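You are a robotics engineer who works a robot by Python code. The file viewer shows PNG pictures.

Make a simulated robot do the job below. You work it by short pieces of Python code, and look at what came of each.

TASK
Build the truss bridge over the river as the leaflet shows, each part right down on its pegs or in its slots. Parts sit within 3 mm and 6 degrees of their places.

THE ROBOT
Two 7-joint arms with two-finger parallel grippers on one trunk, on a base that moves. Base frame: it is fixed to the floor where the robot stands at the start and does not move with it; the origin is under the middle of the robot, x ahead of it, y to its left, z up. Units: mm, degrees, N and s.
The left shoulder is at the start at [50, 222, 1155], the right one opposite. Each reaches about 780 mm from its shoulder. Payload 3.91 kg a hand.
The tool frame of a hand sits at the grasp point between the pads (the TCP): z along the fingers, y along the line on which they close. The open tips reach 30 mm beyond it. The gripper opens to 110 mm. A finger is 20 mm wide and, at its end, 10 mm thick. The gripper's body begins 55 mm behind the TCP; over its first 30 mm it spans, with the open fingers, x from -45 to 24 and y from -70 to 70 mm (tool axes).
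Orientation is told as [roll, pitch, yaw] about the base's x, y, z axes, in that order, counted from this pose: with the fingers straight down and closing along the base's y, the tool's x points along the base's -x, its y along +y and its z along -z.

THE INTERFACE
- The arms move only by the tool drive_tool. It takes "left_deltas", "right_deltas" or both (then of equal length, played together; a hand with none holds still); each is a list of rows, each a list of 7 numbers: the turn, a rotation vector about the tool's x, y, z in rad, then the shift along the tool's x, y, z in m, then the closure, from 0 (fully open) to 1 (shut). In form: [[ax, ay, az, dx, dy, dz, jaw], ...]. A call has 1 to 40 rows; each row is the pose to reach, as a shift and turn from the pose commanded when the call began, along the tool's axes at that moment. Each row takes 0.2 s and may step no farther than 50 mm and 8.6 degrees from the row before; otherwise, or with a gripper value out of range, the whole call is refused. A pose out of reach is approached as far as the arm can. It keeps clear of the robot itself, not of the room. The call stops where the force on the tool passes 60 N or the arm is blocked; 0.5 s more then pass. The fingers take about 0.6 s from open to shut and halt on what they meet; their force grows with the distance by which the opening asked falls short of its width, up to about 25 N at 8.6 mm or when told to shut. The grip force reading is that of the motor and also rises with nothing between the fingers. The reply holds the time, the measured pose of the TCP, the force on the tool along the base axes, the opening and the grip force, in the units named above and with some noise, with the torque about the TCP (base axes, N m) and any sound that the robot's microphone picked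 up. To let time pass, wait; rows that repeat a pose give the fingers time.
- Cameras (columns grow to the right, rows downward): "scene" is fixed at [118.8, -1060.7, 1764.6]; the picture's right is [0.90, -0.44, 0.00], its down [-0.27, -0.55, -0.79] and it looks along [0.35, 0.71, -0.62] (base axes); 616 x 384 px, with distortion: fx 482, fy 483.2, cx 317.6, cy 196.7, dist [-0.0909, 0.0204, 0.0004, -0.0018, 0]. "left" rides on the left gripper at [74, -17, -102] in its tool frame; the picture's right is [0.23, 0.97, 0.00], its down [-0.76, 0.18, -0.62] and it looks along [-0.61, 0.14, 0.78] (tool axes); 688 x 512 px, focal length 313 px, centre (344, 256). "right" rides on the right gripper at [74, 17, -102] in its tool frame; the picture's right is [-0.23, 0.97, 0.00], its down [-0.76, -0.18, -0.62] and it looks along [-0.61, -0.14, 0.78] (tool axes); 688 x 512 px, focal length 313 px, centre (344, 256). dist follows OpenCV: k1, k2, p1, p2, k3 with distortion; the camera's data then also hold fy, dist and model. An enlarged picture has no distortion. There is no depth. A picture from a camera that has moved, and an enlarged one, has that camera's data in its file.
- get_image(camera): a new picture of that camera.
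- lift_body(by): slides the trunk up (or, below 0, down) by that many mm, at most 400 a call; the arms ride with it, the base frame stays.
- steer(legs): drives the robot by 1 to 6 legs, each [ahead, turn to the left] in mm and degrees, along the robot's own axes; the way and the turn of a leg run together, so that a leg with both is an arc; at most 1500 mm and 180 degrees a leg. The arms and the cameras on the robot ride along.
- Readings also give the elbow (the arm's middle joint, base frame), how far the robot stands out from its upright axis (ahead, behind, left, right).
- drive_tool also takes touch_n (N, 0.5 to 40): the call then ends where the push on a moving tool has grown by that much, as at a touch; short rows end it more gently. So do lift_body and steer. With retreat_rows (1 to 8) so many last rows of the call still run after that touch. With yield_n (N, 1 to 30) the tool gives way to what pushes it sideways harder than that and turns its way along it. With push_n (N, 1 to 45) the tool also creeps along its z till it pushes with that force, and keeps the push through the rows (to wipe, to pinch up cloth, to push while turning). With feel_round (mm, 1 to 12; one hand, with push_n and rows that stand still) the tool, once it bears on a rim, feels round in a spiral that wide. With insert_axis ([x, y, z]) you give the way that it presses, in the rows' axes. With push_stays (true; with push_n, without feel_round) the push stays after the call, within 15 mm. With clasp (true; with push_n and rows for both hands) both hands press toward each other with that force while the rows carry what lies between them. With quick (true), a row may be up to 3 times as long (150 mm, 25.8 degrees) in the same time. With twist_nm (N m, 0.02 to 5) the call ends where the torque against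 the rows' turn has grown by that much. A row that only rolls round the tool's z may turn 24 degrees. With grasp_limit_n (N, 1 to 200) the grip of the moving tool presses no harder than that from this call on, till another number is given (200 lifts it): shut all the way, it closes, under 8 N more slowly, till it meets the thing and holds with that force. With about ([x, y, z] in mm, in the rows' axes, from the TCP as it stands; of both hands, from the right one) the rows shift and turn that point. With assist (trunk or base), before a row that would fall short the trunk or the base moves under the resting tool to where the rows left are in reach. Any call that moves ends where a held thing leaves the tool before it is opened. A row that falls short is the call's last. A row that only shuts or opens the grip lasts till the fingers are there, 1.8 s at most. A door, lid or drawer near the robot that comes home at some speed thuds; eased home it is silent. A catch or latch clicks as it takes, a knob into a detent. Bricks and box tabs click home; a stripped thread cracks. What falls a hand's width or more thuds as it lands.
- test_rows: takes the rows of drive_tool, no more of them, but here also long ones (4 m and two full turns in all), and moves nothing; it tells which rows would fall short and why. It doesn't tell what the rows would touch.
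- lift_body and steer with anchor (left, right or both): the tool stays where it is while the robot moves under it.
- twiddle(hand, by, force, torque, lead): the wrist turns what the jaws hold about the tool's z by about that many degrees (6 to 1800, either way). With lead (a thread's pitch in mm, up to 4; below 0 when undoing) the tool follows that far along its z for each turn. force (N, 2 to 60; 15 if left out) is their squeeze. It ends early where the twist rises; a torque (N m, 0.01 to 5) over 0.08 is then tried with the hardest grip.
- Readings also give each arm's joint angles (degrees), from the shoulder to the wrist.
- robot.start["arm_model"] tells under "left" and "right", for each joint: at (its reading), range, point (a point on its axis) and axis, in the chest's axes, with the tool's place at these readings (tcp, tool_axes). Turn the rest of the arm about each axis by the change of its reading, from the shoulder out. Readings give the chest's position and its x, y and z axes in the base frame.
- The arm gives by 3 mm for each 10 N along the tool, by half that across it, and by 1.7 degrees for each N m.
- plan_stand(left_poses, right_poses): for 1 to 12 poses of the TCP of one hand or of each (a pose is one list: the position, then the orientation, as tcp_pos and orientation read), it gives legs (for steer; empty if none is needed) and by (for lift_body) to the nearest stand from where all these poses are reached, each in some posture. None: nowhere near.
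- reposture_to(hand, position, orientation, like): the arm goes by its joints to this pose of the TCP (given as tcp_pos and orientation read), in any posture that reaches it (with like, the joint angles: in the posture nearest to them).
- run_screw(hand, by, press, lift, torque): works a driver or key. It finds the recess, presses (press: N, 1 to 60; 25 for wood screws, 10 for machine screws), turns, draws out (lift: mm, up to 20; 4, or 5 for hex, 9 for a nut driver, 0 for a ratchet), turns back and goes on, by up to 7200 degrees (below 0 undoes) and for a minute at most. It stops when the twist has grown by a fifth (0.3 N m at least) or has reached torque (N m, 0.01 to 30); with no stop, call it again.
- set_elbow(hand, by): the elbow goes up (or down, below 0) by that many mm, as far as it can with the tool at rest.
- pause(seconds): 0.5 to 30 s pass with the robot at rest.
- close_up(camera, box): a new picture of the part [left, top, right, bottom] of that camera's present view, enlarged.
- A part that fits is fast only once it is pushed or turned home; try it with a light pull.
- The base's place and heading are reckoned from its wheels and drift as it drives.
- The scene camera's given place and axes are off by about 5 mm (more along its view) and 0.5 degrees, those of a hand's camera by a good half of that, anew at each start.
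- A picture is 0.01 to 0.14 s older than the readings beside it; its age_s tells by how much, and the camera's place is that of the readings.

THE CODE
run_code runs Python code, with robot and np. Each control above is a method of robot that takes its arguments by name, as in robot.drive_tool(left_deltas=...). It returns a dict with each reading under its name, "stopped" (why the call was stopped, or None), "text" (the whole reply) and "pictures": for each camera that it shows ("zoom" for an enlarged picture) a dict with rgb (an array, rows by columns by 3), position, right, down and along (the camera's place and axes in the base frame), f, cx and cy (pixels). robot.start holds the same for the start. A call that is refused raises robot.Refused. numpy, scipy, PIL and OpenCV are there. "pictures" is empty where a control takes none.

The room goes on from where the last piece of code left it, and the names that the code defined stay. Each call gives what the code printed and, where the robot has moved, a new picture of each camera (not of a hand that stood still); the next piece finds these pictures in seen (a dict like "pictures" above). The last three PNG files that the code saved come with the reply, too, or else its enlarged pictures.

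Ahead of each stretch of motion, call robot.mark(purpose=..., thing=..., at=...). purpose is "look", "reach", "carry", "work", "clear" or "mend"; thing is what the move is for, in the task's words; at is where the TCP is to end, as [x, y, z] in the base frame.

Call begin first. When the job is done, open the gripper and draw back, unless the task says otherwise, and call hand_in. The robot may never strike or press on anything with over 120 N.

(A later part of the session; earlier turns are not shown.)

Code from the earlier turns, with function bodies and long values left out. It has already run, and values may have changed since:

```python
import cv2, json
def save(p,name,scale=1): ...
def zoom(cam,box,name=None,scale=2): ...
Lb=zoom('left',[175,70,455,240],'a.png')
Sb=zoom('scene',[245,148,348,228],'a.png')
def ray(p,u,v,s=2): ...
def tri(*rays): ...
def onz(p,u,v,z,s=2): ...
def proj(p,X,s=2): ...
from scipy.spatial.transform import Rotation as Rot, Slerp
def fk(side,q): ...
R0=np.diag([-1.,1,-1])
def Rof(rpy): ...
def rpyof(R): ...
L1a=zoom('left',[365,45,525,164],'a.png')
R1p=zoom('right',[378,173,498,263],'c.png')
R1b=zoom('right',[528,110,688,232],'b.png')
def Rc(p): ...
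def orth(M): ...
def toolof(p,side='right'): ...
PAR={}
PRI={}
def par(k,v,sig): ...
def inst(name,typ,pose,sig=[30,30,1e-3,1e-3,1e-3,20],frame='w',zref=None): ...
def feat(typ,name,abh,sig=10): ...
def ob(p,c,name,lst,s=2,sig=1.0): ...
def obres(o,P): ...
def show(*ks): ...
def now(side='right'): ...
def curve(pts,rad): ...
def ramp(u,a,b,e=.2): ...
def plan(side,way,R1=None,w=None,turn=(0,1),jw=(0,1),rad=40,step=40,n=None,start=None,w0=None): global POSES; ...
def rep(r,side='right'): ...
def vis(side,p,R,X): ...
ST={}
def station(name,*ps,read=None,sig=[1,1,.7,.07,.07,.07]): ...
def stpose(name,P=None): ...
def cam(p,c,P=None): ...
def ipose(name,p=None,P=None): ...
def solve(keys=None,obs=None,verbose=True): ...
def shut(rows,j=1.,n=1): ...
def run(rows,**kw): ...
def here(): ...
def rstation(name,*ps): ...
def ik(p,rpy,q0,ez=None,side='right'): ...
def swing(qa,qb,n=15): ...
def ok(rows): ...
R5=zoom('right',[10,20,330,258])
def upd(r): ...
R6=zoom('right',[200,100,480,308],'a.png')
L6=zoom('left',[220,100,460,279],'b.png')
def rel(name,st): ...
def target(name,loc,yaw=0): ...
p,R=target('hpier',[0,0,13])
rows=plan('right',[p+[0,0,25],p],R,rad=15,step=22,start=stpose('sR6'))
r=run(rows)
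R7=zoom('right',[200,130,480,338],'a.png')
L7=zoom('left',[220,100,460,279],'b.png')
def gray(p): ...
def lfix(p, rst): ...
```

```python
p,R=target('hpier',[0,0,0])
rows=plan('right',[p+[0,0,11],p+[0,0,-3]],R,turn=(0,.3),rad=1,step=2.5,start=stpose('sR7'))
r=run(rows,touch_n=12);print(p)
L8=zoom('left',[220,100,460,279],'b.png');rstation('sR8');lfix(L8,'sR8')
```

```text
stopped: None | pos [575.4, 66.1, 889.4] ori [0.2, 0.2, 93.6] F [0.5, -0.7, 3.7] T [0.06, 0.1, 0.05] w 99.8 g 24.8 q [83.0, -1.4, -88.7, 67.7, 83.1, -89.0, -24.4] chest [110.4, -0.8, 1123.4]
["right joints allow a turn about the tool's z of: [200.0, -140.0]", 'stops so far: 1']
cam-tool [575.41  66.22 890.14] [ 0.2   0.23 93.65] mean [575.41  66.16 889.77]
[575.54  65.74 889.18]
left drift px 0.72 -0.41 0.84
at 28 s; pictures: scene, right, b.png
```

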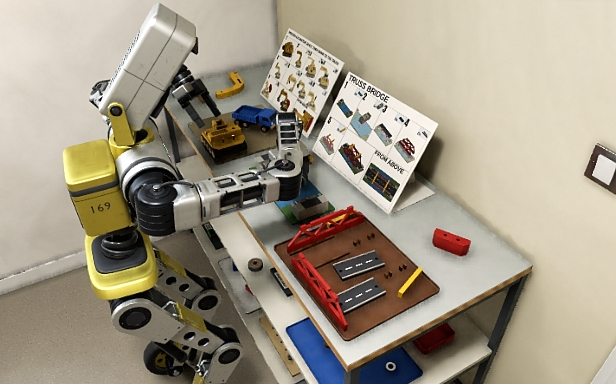

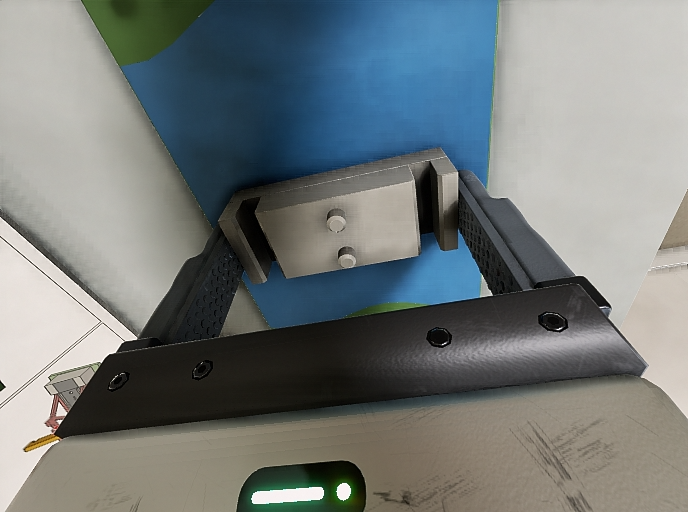

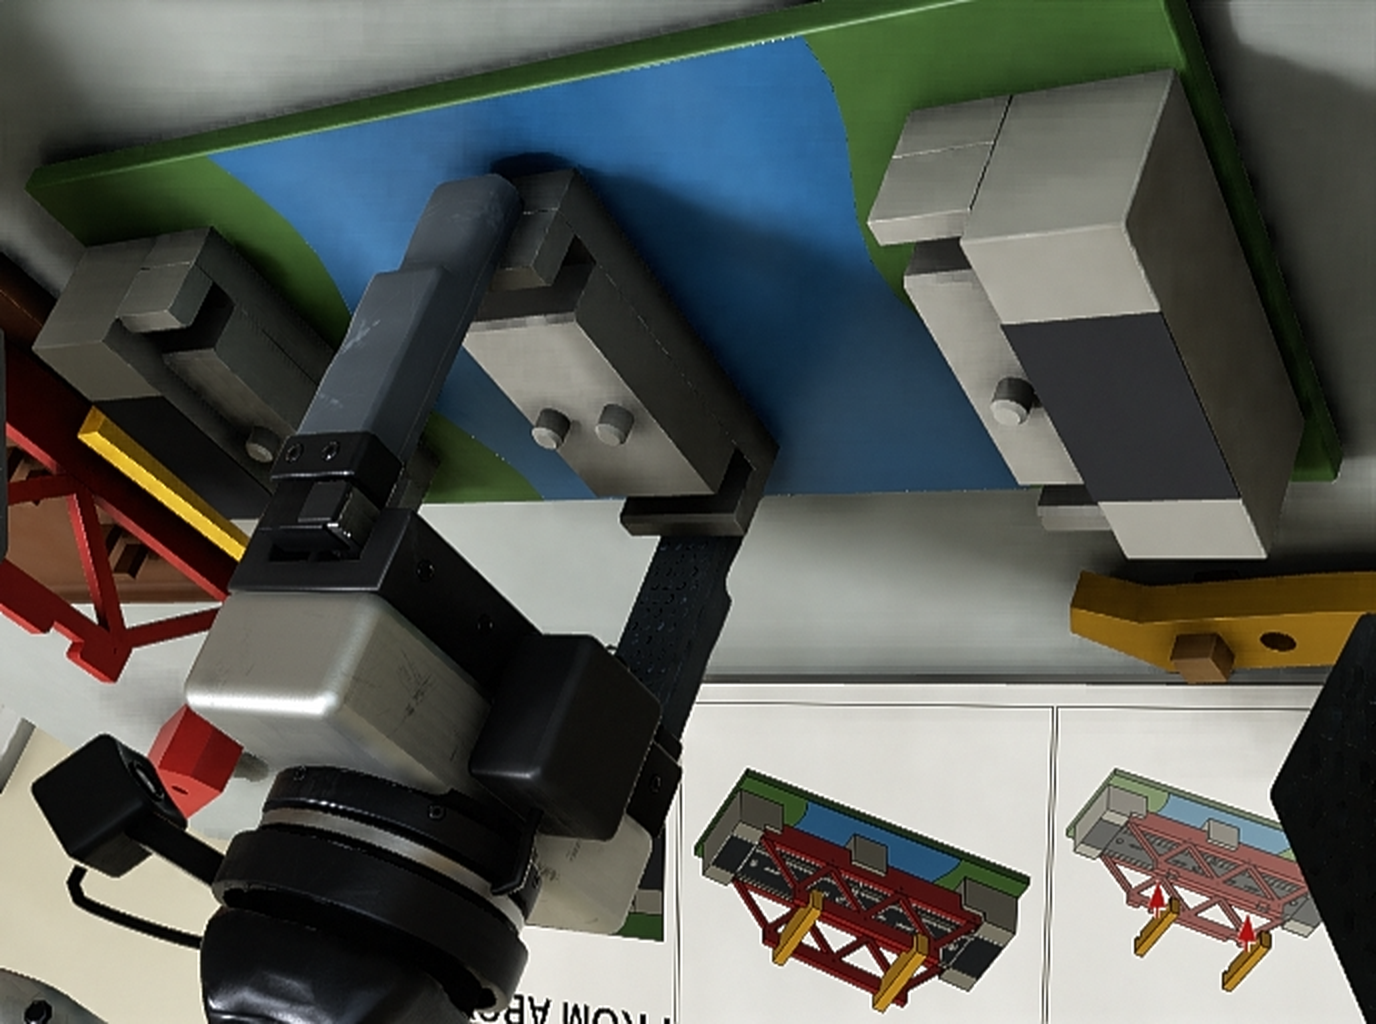

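```python
robot.mark(purpose='work',thing='pier',at=[575.5,66,889])
r=run([[0,0,0,0,0,d/1000,1.] for d in (1.5,3,4)])
print(r['text'])
```

```text
stopped: None | pos [575.3, 66.1, 889.4] ori [0.2, 0.2, 93.6] F [0.7, -1.6, 11.7] T [0.01, 0.28, 0.03] w 99.8 g 25.5 q [82.9, -1.5, -88.7, 67.6, 83.1, -89.0, -24.5] chest [110.1, -0.9, 1123.4]
["right joints allow a turn about the tool's z of: [200.0, -140.0]", 'stops so far: 1']
cam-tool [575.34  66.19 890.1 ] [ 0.2   0.19 93.62] mean [575.32  66.14 889.75]
time: 28.8
left_tcp_pos: [387.4, 269.9, 1060.3]
left_orientation: [-15.1, -35.0, -29.9]
left_wrist_force: [0.0, 0.0, -0.9]
left_torque: [0.01, 0.02, 0.03]
left_width: 110.2
left_grasp_force: 0.2
left_joint angles: [140.6, 107.7, -109.0, 141.3, -65.3, 82.6, -172.6]
left_elbow: [118.7, 509.6, 1063.3]
right_tcp_pos: [575.3, 66.1, 889.4]
right_orientation: [0.2, 0.2, 93.6]
right_wrist_force: [0.7, -1.6, 11.7]
right_torque: [0.01, 0.28, 0.03]
right_width: 99.8
right_grasp_force: 25.5
right_joint angles: [82.9, -1.5, -88.7, 67.6, 83.1, -89.0, -24.5]
right_elbow: [455.9, -196.0, 1087.1]
right joints allow a turn about the tool's z of: [200.0, -140.0]
trunk travel left (down, up): [-365.0, 117.0]
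robot x, y, heading: [112.0, -2.0, -0.2]
stands out: [531.0, 293.0, 576.0, 293.0]
chest position: [110.1, -0.9, 1123.4]
chest axes: [[1.0, 0.0001, 0.0007], [-0.0001, 1.0, 0.0003], [-0.0007, -0.0003, 1.0]]
stops so far: 1
at 29 s; pictures: scene
```

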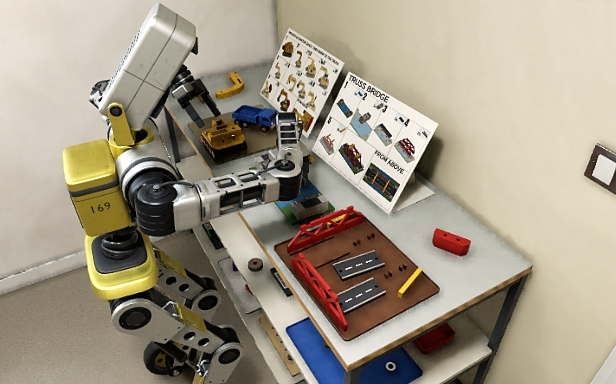

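```python
show('d1','d2','ztray','D.curb','D.hole','B.apeg','B.ri','P.peg')
c=cam(R1p,'R');print('rail end',onz(c,255,566,850),onz(c,305,555,850))
def opening(rows,w,first=None):
    j=1-w/110
    return [(first or [0]*6)+[1.]]*(1 if first else 0)+[(first or [0]*6)+[j]]+rows
robot.mark(purpose='clear',thing='pier',at=[575.5,66,960])
r=run([[0,0,0,0,0,-.006,1.],[0,0,0,0,0,-.006,0.]])
t,_=ipose('d1');yw=PAR['d1'][5]
robot.mark(purpose='reach',thing='road deck',at=[float(t[0]),float(t[1]),876])
rows=plan('right',[[575.5,66,990],[t[0],t[1],995],[t[0],t[1],915]],[0,0,yw],w=68,rad=[(60,70),(60,50)],turn=(.12,.88),jw=(.25,.7),start=here())
if ok(rows):
    r=run(rows);R9=zoom('right',[150,30,530,313],'a.png');rstation('sR9',R9)
```

```text
d1 [ 603.52 -324.1     0.      0.      0.     -1.68] +- [0.5  0.46 0.   0.   0.   0.13]
d2 [ 552.43 -413.19    0.      0.      0.      5.05] +- [0.55 0.54 0.   0.   0.   0.17]
ztray [844.06] +- [0.77]
D.curb [62.07 27.63 11.72] +- [0.2  0.16 0.35]
D.hole [52.87  0.    7.71] +- [ 0.17 10.    0.35]
B.apeg [  0.   115.62  34.12] +- [10.    0.23  0.28]
B.ri [ 27.99 125.81  35.48] +- [0.1  0.23 0.26]
P.peg [-0.   10.   34.44] +- [10.    0.08  0.21]
rail end [ 605.24 -272.1   850.  ] [ 605.05 -266.47  850.  ]
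stopped: None | pos [574.8, 66.6, 888.4] ori [0.3, 0.1, 93.6] F [-0.5, -0.5, -0.5] T [-0.02, 0.03, 0.03] w 110.1 g 0.0 q [82.9, -1.4, -88.6, 68.0, 83.0, -89.1, -24.2] chest [110.6, -0.6, 1123.1]
["right joints allow a turn about the tool's z of: [200.0, -140.0]", 'stops so far: 1']
cam-tool [573.14  68.34 889.82] [ 0.33  0.14 93.51] mean [573.97  67.47 889.11]
stopped: None | pos [605.0, -324.3, 915.6] ori [-0.1, -0.1, -1.6] F [-0.6, 0.3, -0.8] T [-0.01, 0.01, 0.0] w 69.8 g 0.1 q [83.8, 54.8, -84.4, 85.7, 86.2, -90.3, 32.3] chest [110.6, -0.6, 1123.2]
["right joints allow a turn about the tool's z of: [140.0, -200.0]", 'stops so far: 1']
cam-tool [ 605.86 -323.87  914.32] [-0.22  0.04 -1.45] mean [ 605.43 -324.08  914.96]
at 34 s; pictures: scene, right, a.png
```

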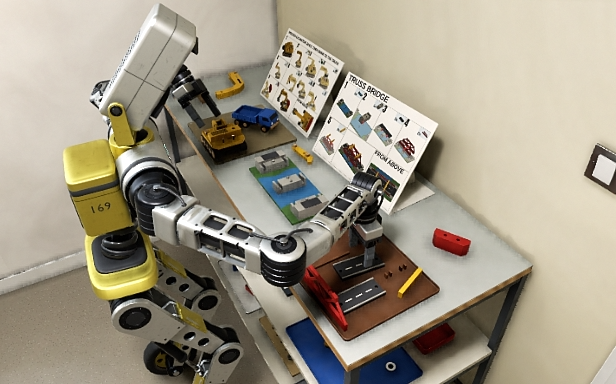

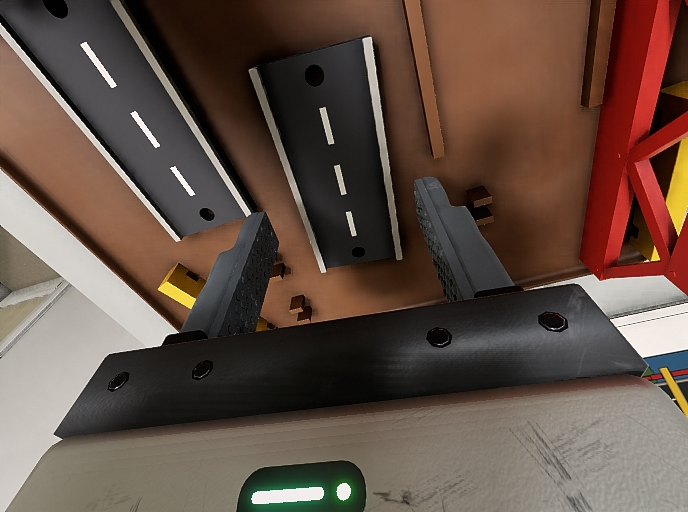

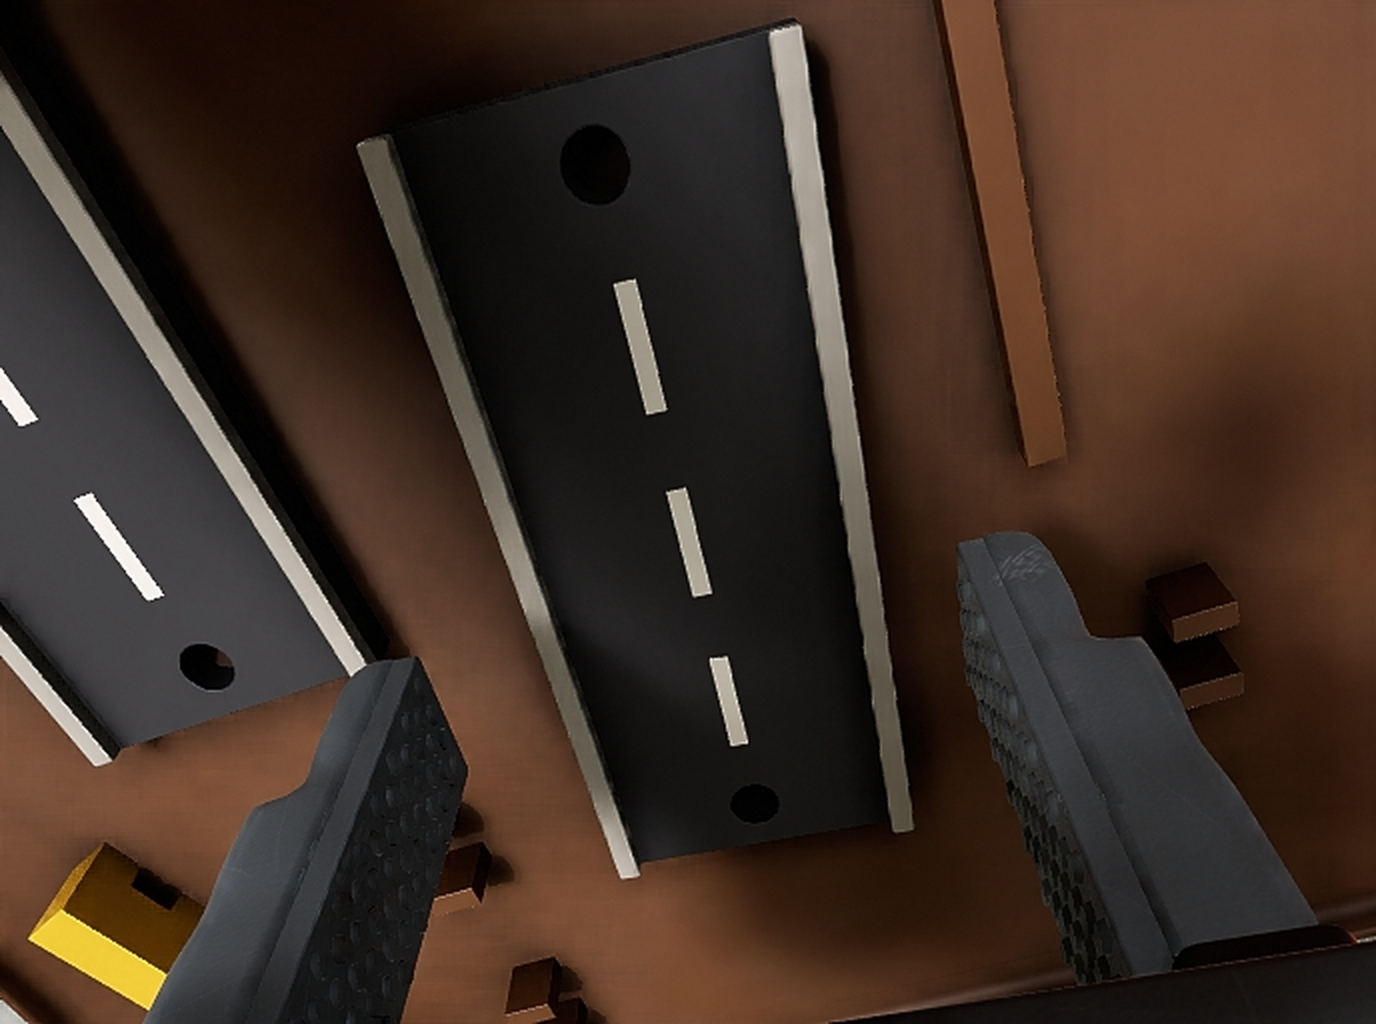

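```python
ob(R9,'R','d1',[('hole',-1,0,595,165),('hole',1,0,754,804),('dash',-1,0,640,349),('dash',0,0,689,544),('dash',1,0,729,702),('curb',-1,-1,356,145),('curb',-1,1,802,26),('curb',1,-1,620,879),('curb',1,1,914,829)])
ob(R9,'R','d2',[('hole',1,0,207,667),('dash',1,0,120,549),('curb',1,-1,94,767)])
solve();show('d1','sR9','ztray','R')
def inhand(name,st):
    tp,tR=stpose(st);t,R=ipose(name,{'st':st});H=tR@R0;return H.T@(t-tp),Rot.from_matrix(H.T@R).as_euler('xyz',degrees=True)
e=inhand('d1','sR9');print(e)
if np.abs(e[0][:2]).max()<4:
    t,_=ipose('d1');yw=PAR['d1'][5]
    rows=plan('right',[t+[0,0,52],t+[0,0,32.3]],[0,0,yw],rad=10,step=15,start=stpose('sR9'))
    r=run(shut(rows));R10=zoom('right',[150,20,530,313],'a.png');rstation('sR10',R10)
    L10=zoom('left',[220,100,460,279],'b.png');lfix(L10,'sR10')
```

```text
res 6 R0 pier ('peg', 0, -1) [0.33 2.75]
res 6 R0 pier ('peg', 0, 1) [0.47 2.97]
rms 0.54 cost 79.2
d1 [ 603.53 -324.31    0.      0.      0.     -1.75] +- [0.43 0.39 0.   0.   0.   0.11]
sR9 [-0.03  0.48  0.31  0.   -0.01  0.02] +- [0.41 0.41 0.35 0.06 0.06 0.05]
ztray [843.96] +- [0.76]
R [ 0.61 -2.16 -0.13  0.06  0.23 -0.15] +- [0.27 0.45 0.61 0.07 0.08 0.07]
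(array([ -1.89,  -0.56, -71.31]), array([ 0.16,  0.04, -0.25]))
stopped: None | pos [604.5, -325.5, 876.1] ori [0.1, -0.2, -2.0] F [-1.1, 0.1, 0.4] T [0.01, 0.02, 0.0] w 55.3 g 24.9 q [79.3, 54.8, -85.1, 85.3, 84.2, -85.4, 32.3] chest [110.6, -0.6, 1123.2]
["right joints allow a turn about the tool's z of: [140.0, -200.0]", 'stops so far: 1']
cam-tool [ 603.8  -326.44  875.37] [ 0.08 -0.15 -1.76] mean [ 604.15 -325.97  875.73]
left drift px 0.09 -0.28 0.9
at 36 s; pictures: scene, right, a.png, b.png
```

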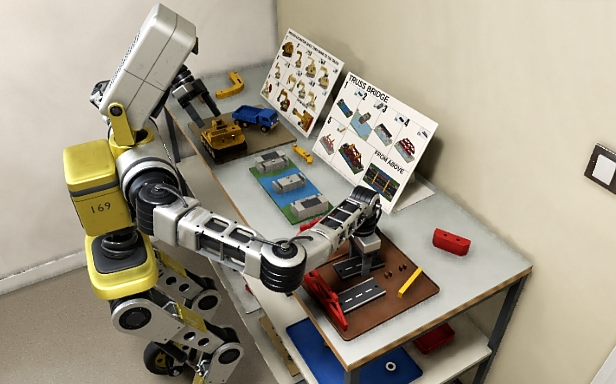

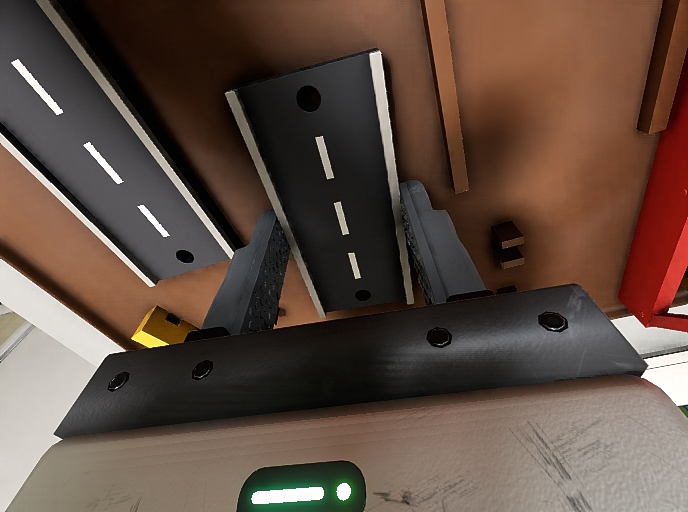

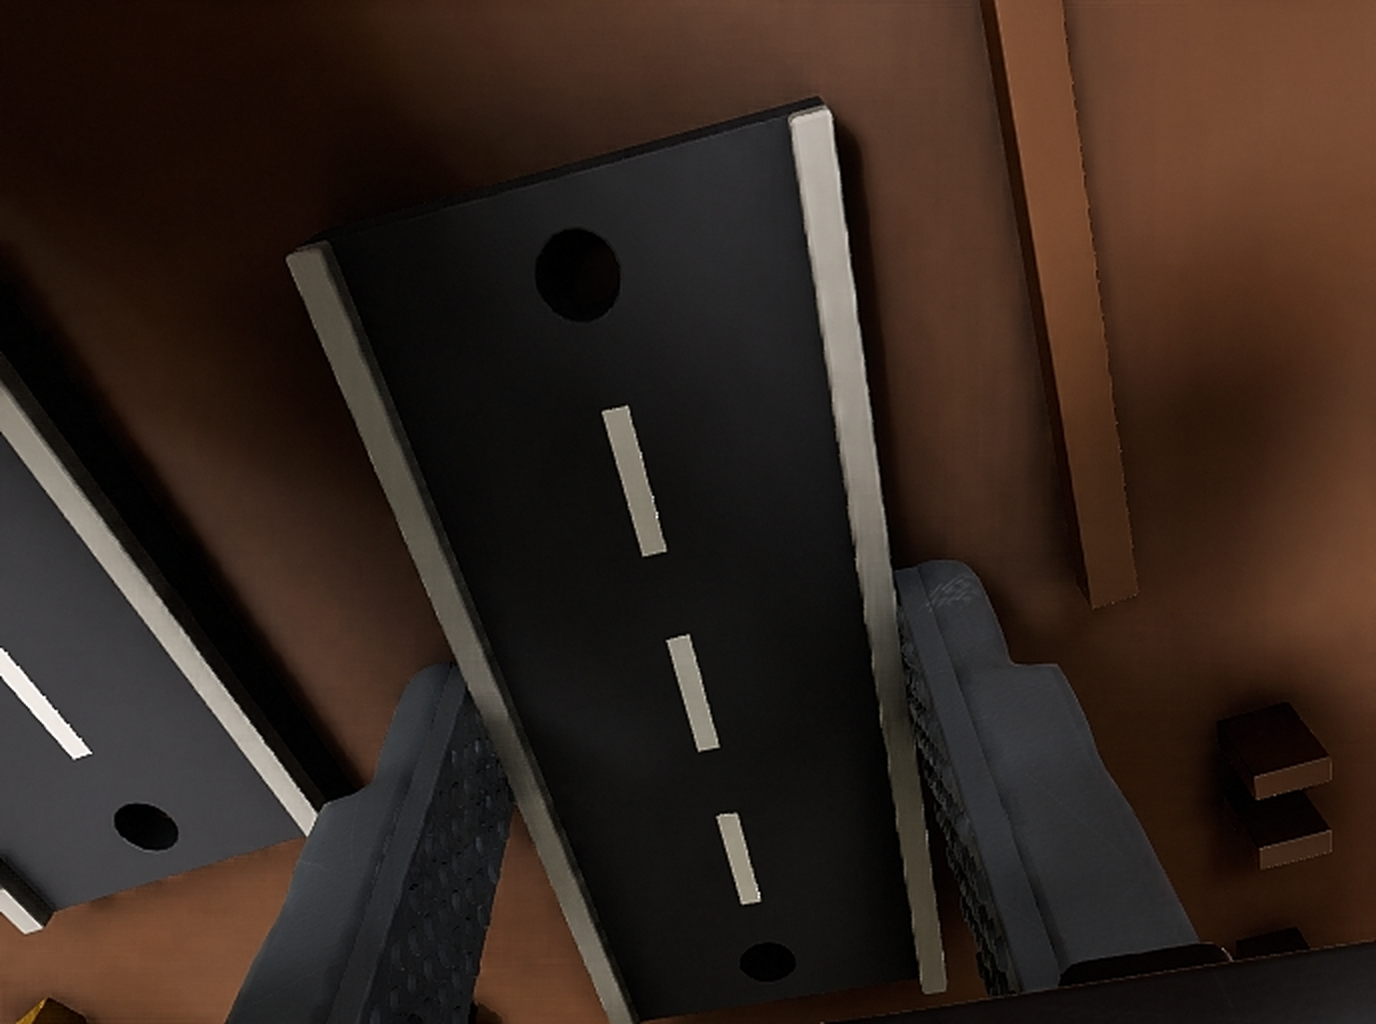

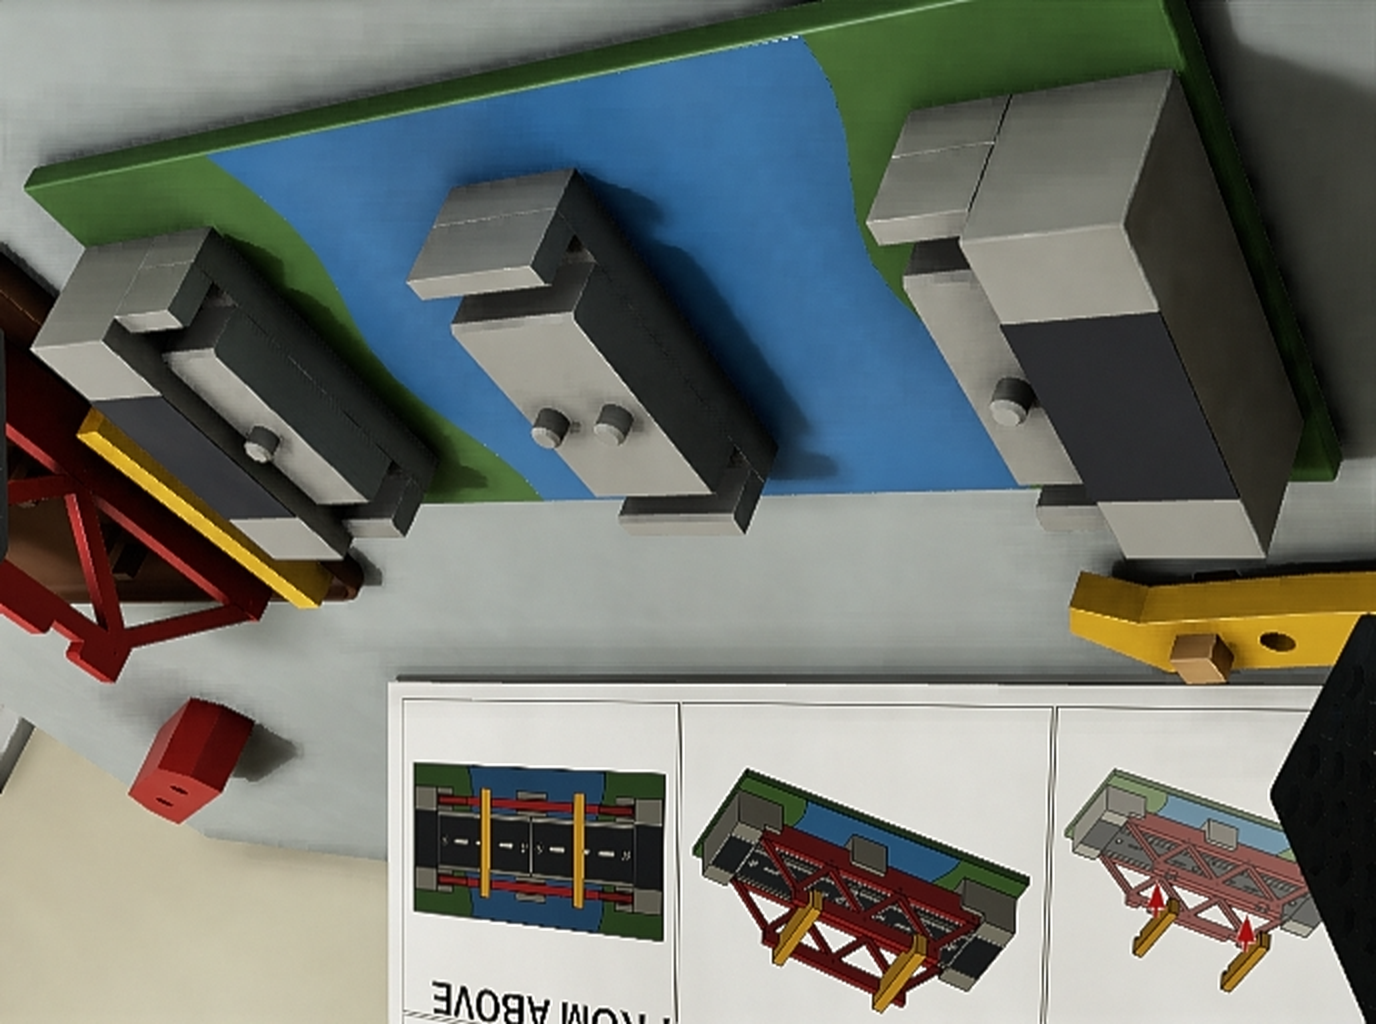

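```python
inst('ppier','P',[0,0,0,0,0,0],[1,1,.3,1e-3,1e-3,1],frame='base')
ob(L10,'L','ppier',[('bot',-1,1,577,168),('bot',-1,-1,452,186),('bot',1,1,778,446),('top',-1,1,531,266),('top',-1,-1,407,280),('top',1,1,744,534),('peg',0,1,608,435),('peg',0,-1,544,438)])
inst('hd1','D',[0,0,-32,0,0,0],[5,5,5,1,2,2],frame='t')
ob(R10,'R','hd1',[('hole',-1,0,578,276),('hole',1,0,767,962),('dash',-1,0,635,484),('dash',0,0,694,695),('dash',1,0,739,861),('curb',-1,-1,285,258),('curb',-1,1,832,110),('curb',1,1,946,991)])
solve();show('hd1','ppier')
p,R=target('hd1',[0,62.8,27.4+16],90);print(p,rpyof(R))
robot.mark(purpose='carry',thing='road deck',at=[float(p[0]),float(p[1]),float(p[2]-16)])
s=here()
rows=plan('right',[[s[0][0],s[0][1],995],[p[0],p[1],990],p],R,rad=[(50,55),(90,45)],turn=(.13,.85),start=s)
if ok(rows):
    r=run(rows);R11=zoom('right',[130,10,550,323],'a.png');rstation('sR11',R11)
    L11=zoom('left',[290,115,450,234],'b.png');lfix(L11,'sR11')
```

```text
res 6 R0 pier ('peg', 0, -1) [0.32 2.7 ]
res 6 R0 pier ('peg', 0, 1) [0.46 2.92]
rms 0.53 cost 80.8
hd1 [ -0.18  -0.11 -32.61  -0.15   0.39  -0.02] +- [0.32 0.21 0.81 0.75 0.38 0.13]
ppier [ 0.04  0.55 -0.08  0.    0.   -0.4 ] +- [0.4  0.44 0.27 0.   0.   0.3 ]
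[571.78 128.65 925.87] [ 0.15 -0.39 93.35]
stopped: None | pos [572.1, 129.3, 927.0] ori [0.1, -0.6, 93.3] F [-0.6, 0.5, -0.9] T [0.01, 0.02, -0.01] w 55.3 g 24.9 q [86.5, -13.8, -86.1, 53.7, 84.9, -91.2, -26.0] chest [111.0, 0.0, 1126.2]
["right joints allow a turn about the tool's z of: [200.0, -140.0]", 'stops so far: 1']
cam-tool [572.12 129.35 927.34] [ 0.03 -0.65 93.41] mean [572.11 129.32 927.17]
left drift px 0.18 -0.25 0.89
at 41 s; pictures: scene, right, a.png, b.png
```

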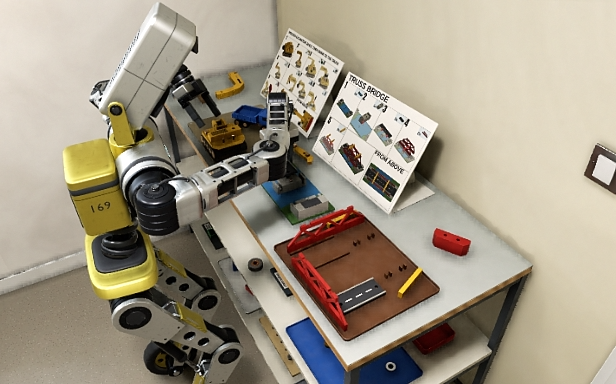

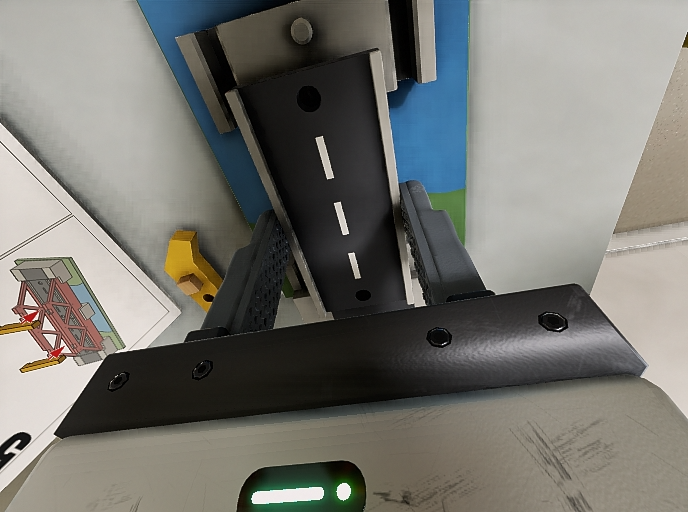

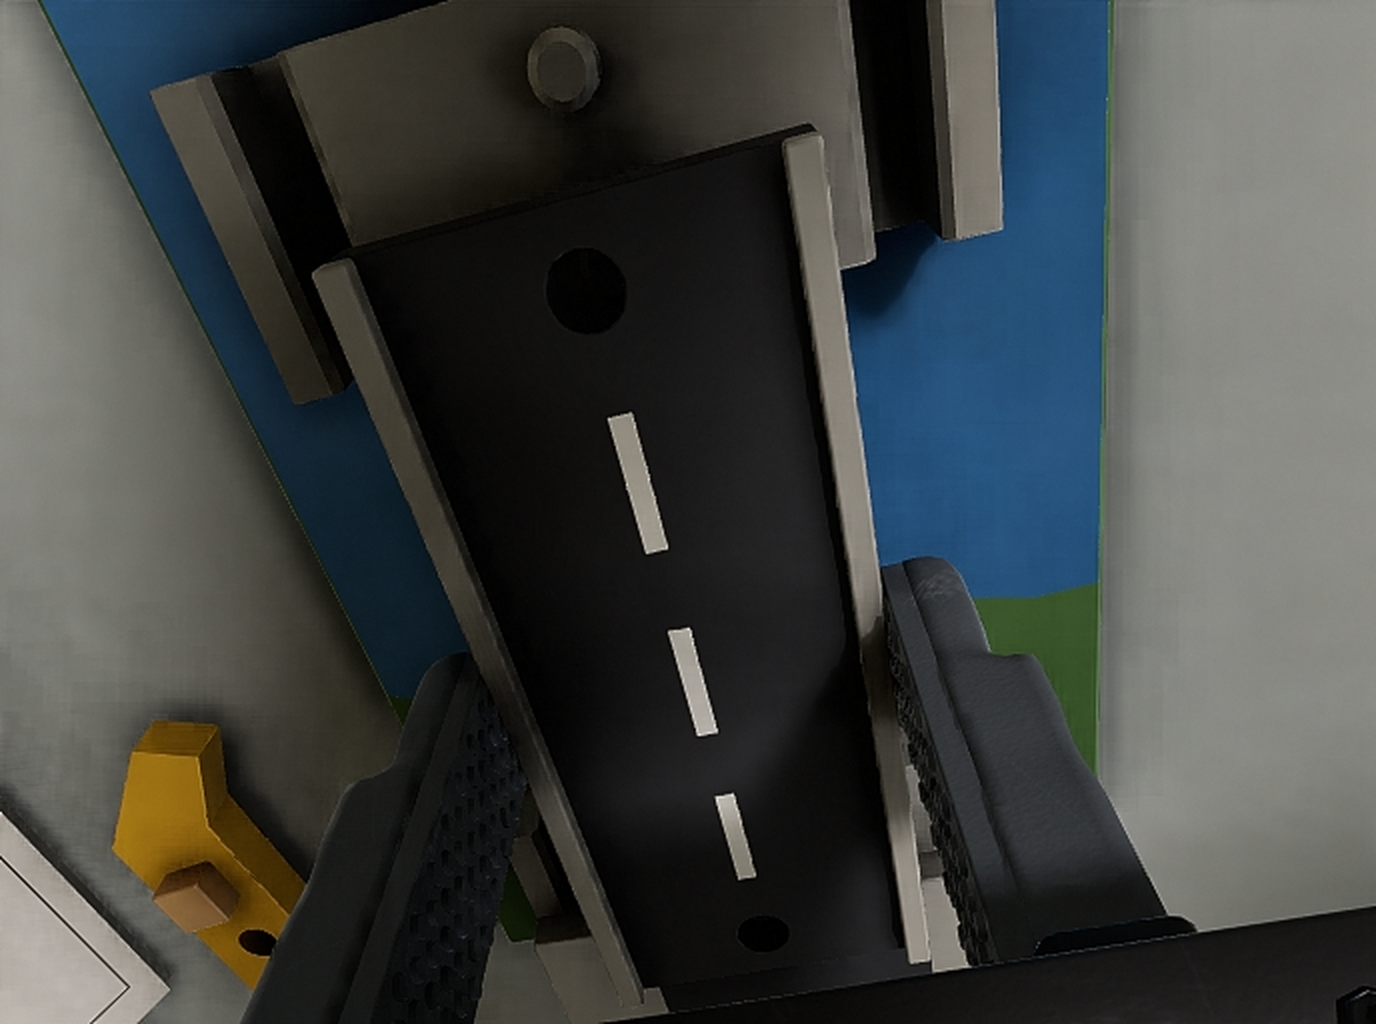

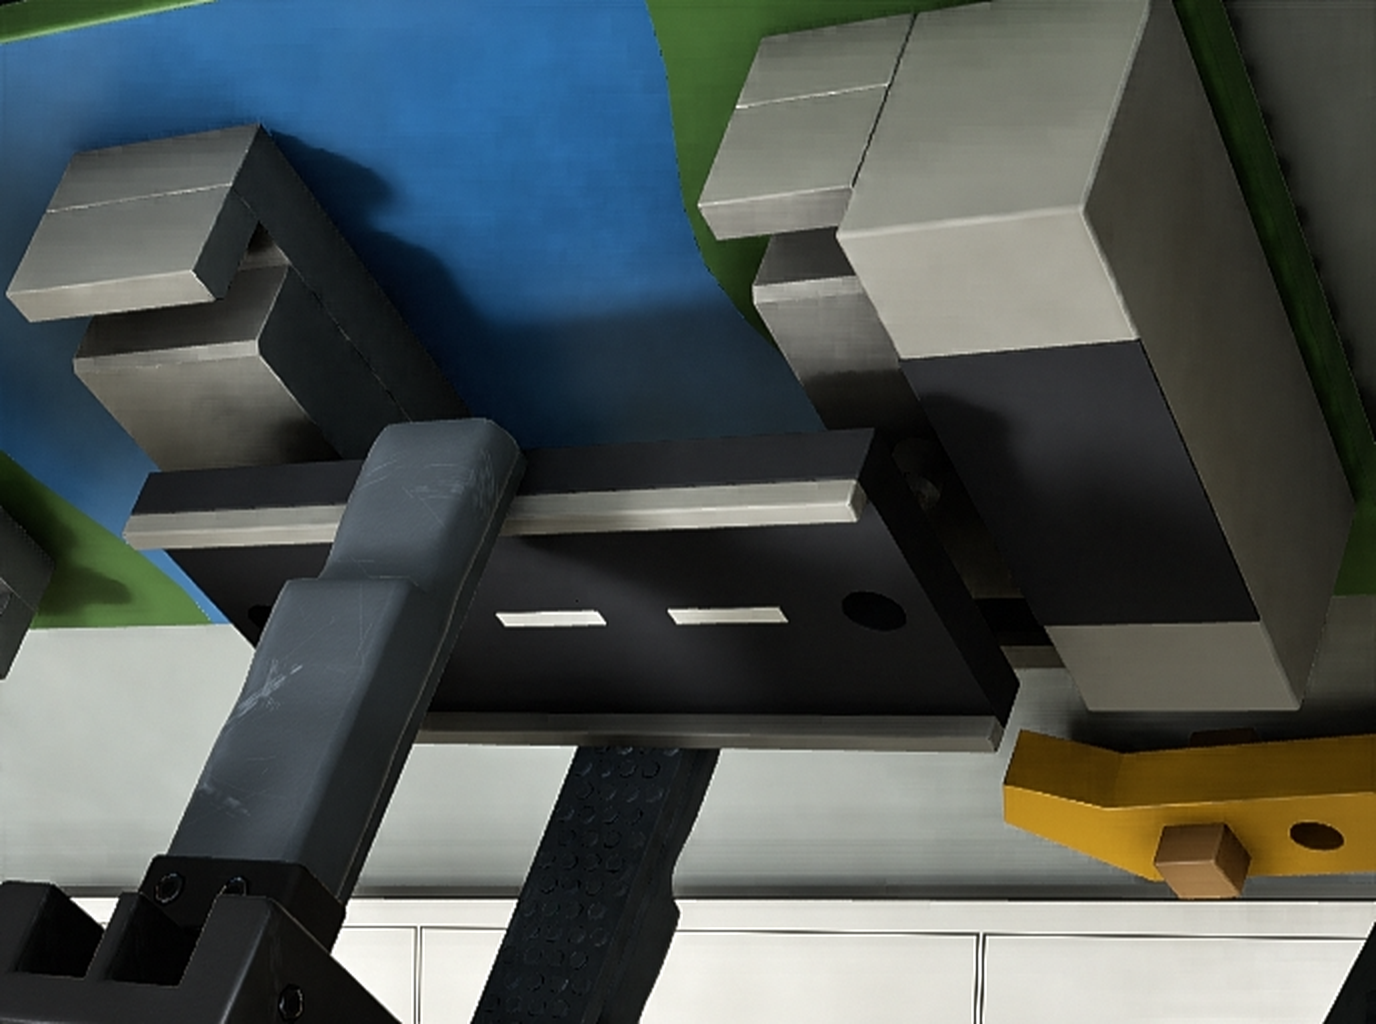

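```python
ob(R11,'R','hd1',[('hole',-1,0,586,292),('hole',1,0,763,934),('dash',-1,0,639,486),('dash',0,0,694,684),('dash',1,0,736,838),('curb',-1,-1,311,274),('curb',-1,1,823,136),('curb',1,1,929,961),('curb',1,-1,621,1007)])
ob(R11,'R','ppier',[('peg',0,-1,560,70),('top',1,-1,149,92),('top',1,1,295,405),('top',-1,1,1003,229)])
ob(R11,'R','base',[('kNL',1,1,1097,583),('kFL',1,1,391,697)])
ob(L11,'L','hd1',[('hole',1,0,874,611),('dash',1,0,728,616),('dash',0,0,551,619),('bot',1,1,873,427),('bot',-1,1,148,473),('bot',1,-1,1020,683),('curb',1,1,847,505),('curb',-1,1,122,536),('curb',1,-1,995,751)])
ob(L11,'L','base',[('ri',-1,1,898,359),('ro',-1,1,1140,339),('ri',1,1,1043,626),('ro',1,1,1261,621),('ao',-1,1,1085,208),('wall',-1,1,698,205)])
ob(L11,'L','ppier',[('bot',-1,1,261,122),('top',-1,1,193,271),('top',-1,-1,6,293)])
solve();show('hd1','ppier','sR11','base');print(rel('hd1','sR11'))
c=cam(R11,'R');z=ipose('hd1',R11)[0][2]+7.8;print('hole dia',np.linalg.norm(onz(c,545,292,z)-onz(c,627,292,z)),'peg',np.linalg.norm(onz(c,527,70,883)-onz(c,598,70,883)))
```

```text
res 6 R0 pier ('peg', 0, -1) [0.3 2.7]
res 6 R0 pier ('peg', 0, 1) [0.5  2.91]
rms 0.53 cost 89.3
hd1 [ -0.21  -0.05 -32.65   0.28   0.32   0.04] +- [0.26 0.15 0.72 0.27 0.14 0.1 ]
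ppier [ 0.02  0.63 -0.04  0.    0.   -0.12] +- [0.24 0.24 0.23 0.   0.   0.14]
sR11 [ 0.85 -0.53 -0.4   0.   -0.01 -0.01] +- [0.4  0.42 0.3  0.06 0.06 0.06]
base [575.18  66.21 849.98   0.     0.     3.37] +- [0.36 0.42 0.73 0.   0.   0.07]
(array([ 1.48, 62.76, 44.14]), array([ 0.34, -0.31, 90.02]))
hole dia 9.174008509671806 peg 8.125706491342264
at 41 s; pictures: none, as the robot has not moved
```

```python
p,R=target('hd1',[0,62.9,27.4],90)
rows=plan('right',[p+[0,0,11.5],p+[0,0,-5]],R,turn=(0,.3),rad=1,step=3,start=stpose('sR11'))
r=run(rows,touch_n=10);print(p)
R12=zoom('right',[130,10,550,323],'a.png');rstation('sR12',R12)
L12=zoom('left',[290,115,450,234],'b.png');lfix(L12,'sR12')
```

```text
stopped: stopped in row 10 (right hand): the force on the tool changed by as much as was asked; the commanded pose now lies on the row's line, as far along as the tool got | pos [570.7, 129.0, 910.8] ori [0.1, -0.2, 93.1] F [0.3, 0.4, 0.3] T [-0.04, 0.0, -0.01] w 55.3 g 24.9 q [84.8, -14.0, -87.0, 53.9, 83.5, -90.3, -25.2] chest [110.9, 0.0, 1126.1]
["right joints allow a turn about the tool's z of: [200.0, -140.0]", 'stops so far: 1', "stopped in row 10 (right hand): the force on the tool changed by as much as was asked; the commanded pose now lies on the row's line, as far along as the tool got"]
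cam-tool [569.74 129.59 909.57] [ 0.02 -0.22 92.99] mean [570.22 129.29 910.19]
[571.27 129.01 910.02]
left drift px -0.01 0.09 0.94
at 43 s; pictures: scene, right, a.png, b.png
```

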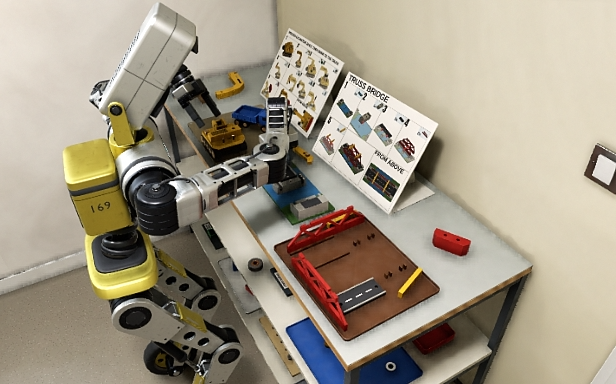

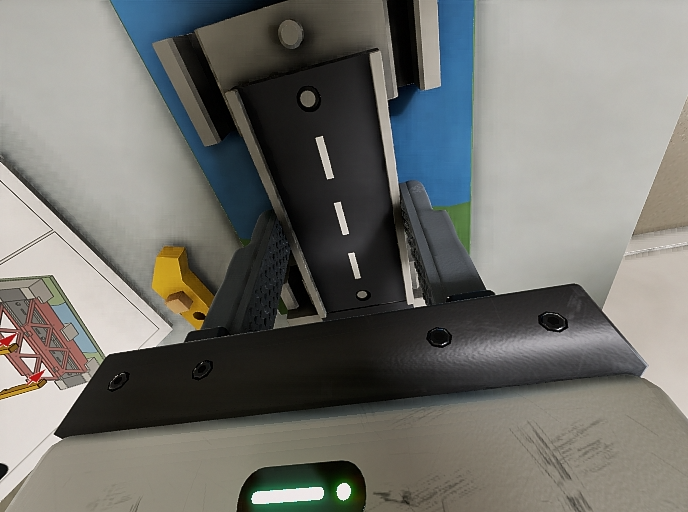

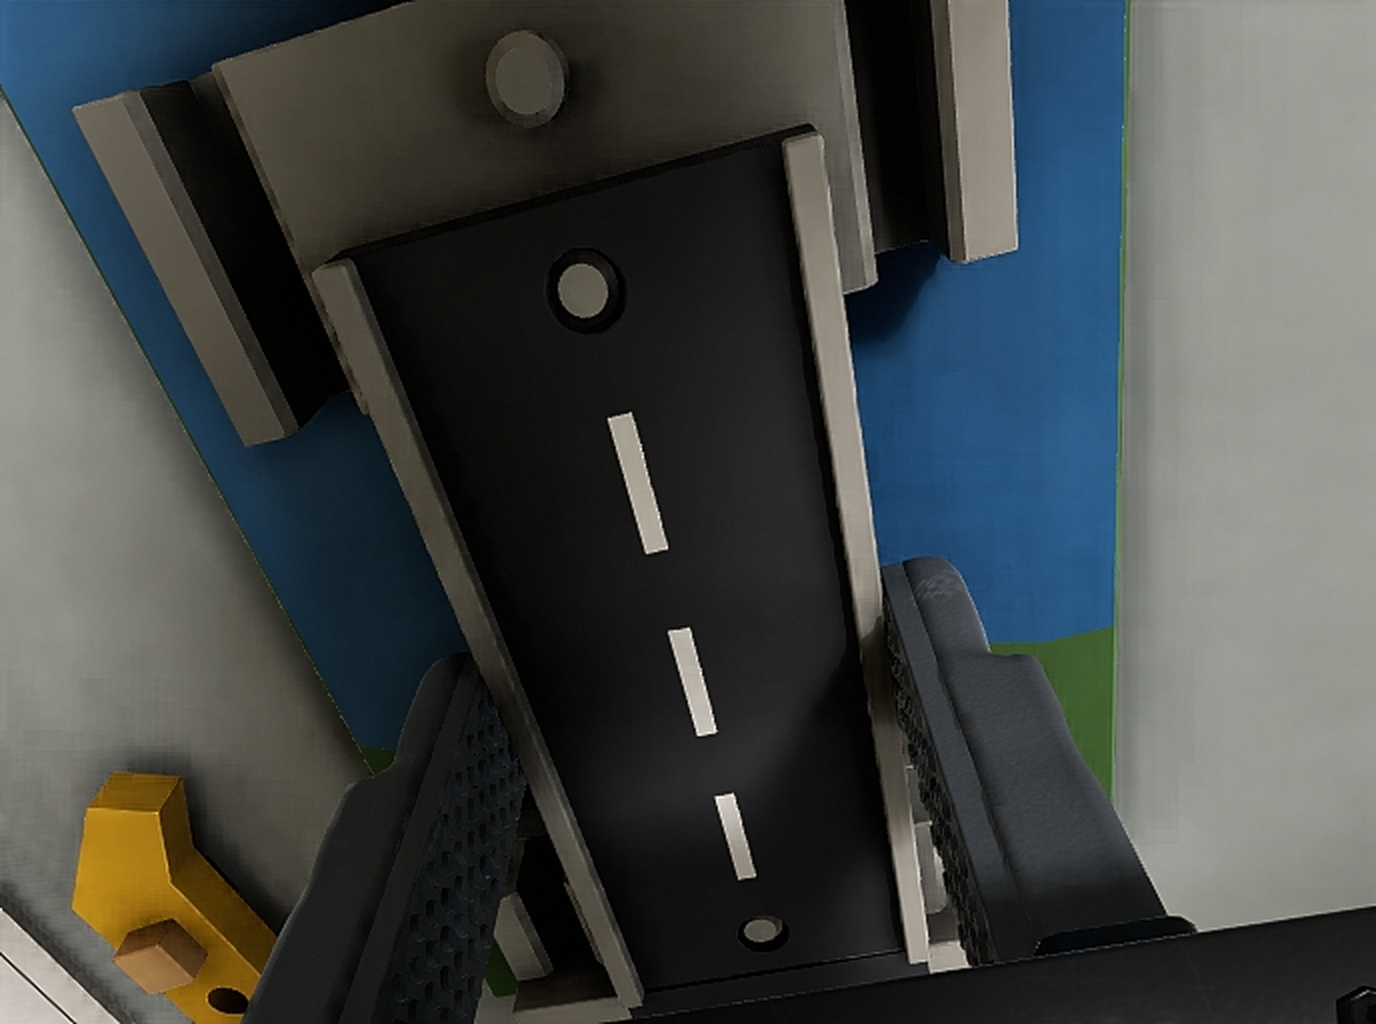

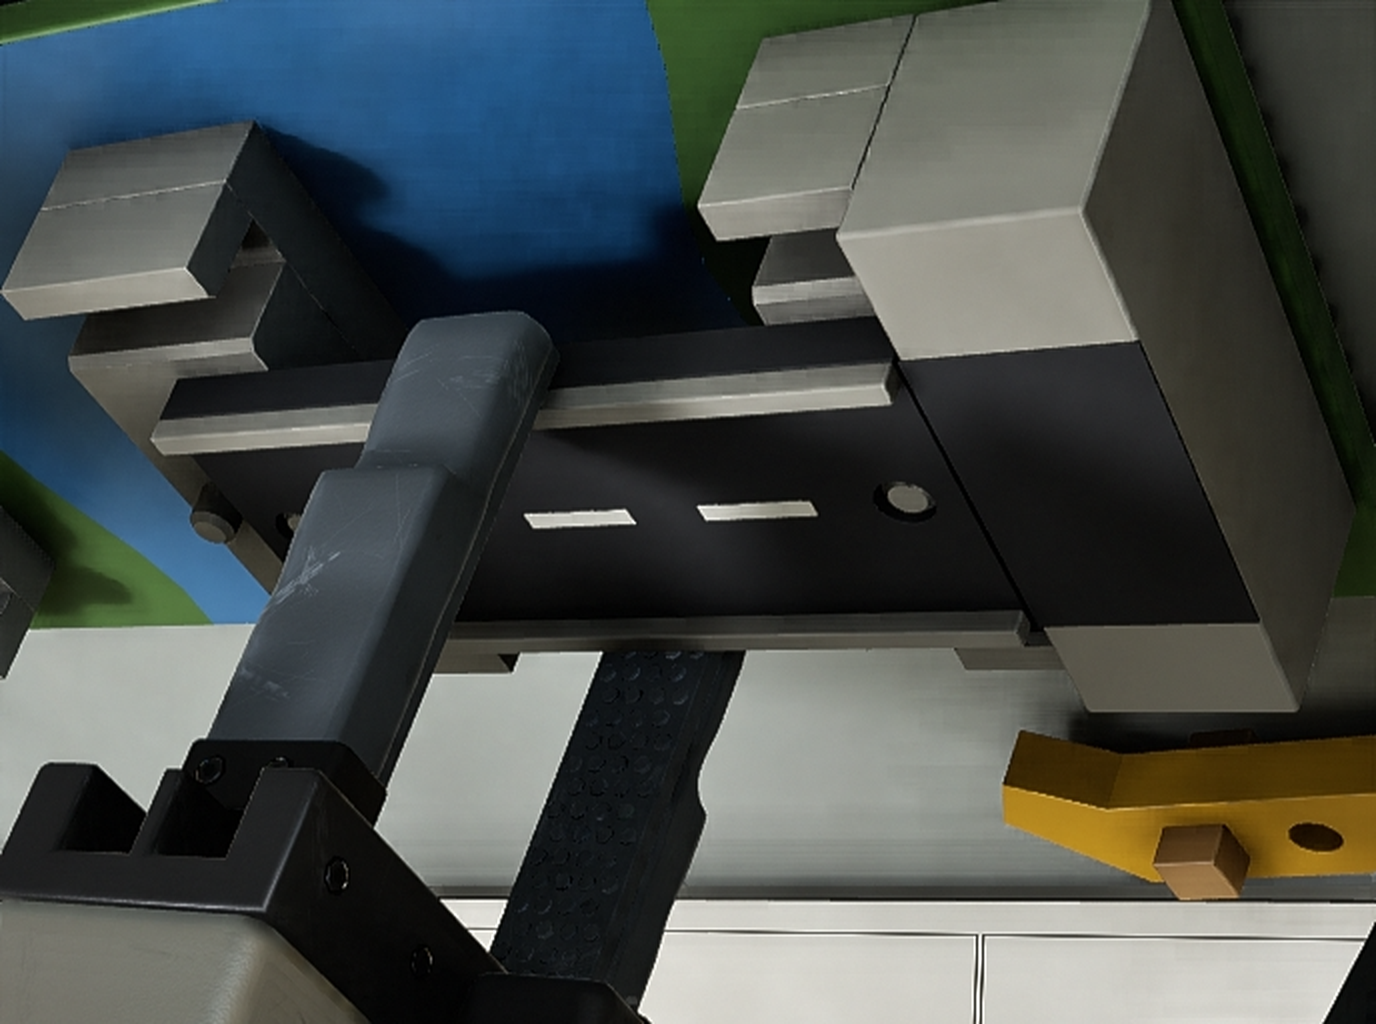

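```python
s=here()
robot.mark(purpose='clear',thing='road deck',at=[571,129,985])
r=run([[0,0,0,0,0,0,1-70/110]])
t,_=ipose('d2');yw=PAR['d2'][5]
robot.mark(purpose='reach',thing='second road deck',at=[float(t[0]),float(t[1]),876])
rows=plan('right',[[571,129,985],[t[0],t[1],995],[t[0],t[1],912]],[0,0,yw],w=70,rad=[(50,80),(70,50)],turn=(.1,.88),start=(np.array([571,129,910.]),s[1]))
if ok(rows):
    r=run(rows);R13=zoom('right',[150,20,530,303],'a.png');rstation('sR13',R13);print(r['right_elbow'])
    L13=zoom('left',[220,100,460,279],'b.png');lfix(L13,'sR13')
```

```text
stopped: None | pos [570.0, 129.2, 910.6] ori [0.1, -0.2, 93.6] F [-0.6, -0.7, -0.1] T [0.05, -0.03, 0.02] w 70.4 g 0.0 q [84.8, -14.0, -87.0, 54.0, 83.5, -90.3, -25.5] chest [110.9, 0.0, 1126.1]
['left_mean force: [0.08, -0.17, 0.18]', 'right_mean force: [0.4, -0.23, 0.47]', "right joints allow a turn about the tool's z of: [200.0, -140.0]", 'stops so far: 1']
cam-tool [569.15 131.69 911.27] [ 0.06 -0.22 93.46] mean [569.57 130.45 910.93]
stopped: None | pos [554.4, -415.0, 913.0] ori [-0.2, -0.1, 5.2] F [0.3, -0.2, -1.1] T [-0.01, 0.04, 0.04] w 70.4 g 0.0 q [77.1, 70.4, -77.7, 91.4, 85.5, -90.3, 15.3] chest [110.9, 0.0, 1126.1]
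["right joints allow a turn about the tool's z of: [150.0, -180.0]", 'stops so far: 1']
cam-tool [ 554.42 -413.98  913.04] [-0.08 -0.02  5.32] mean [ 554.41 -414.49  913.02]
[280.7, -492.8, 1102.5]
left drift px 0.14 -0.2 0.89
at 49 s; pictures: scene, right, a.png, b.png
```

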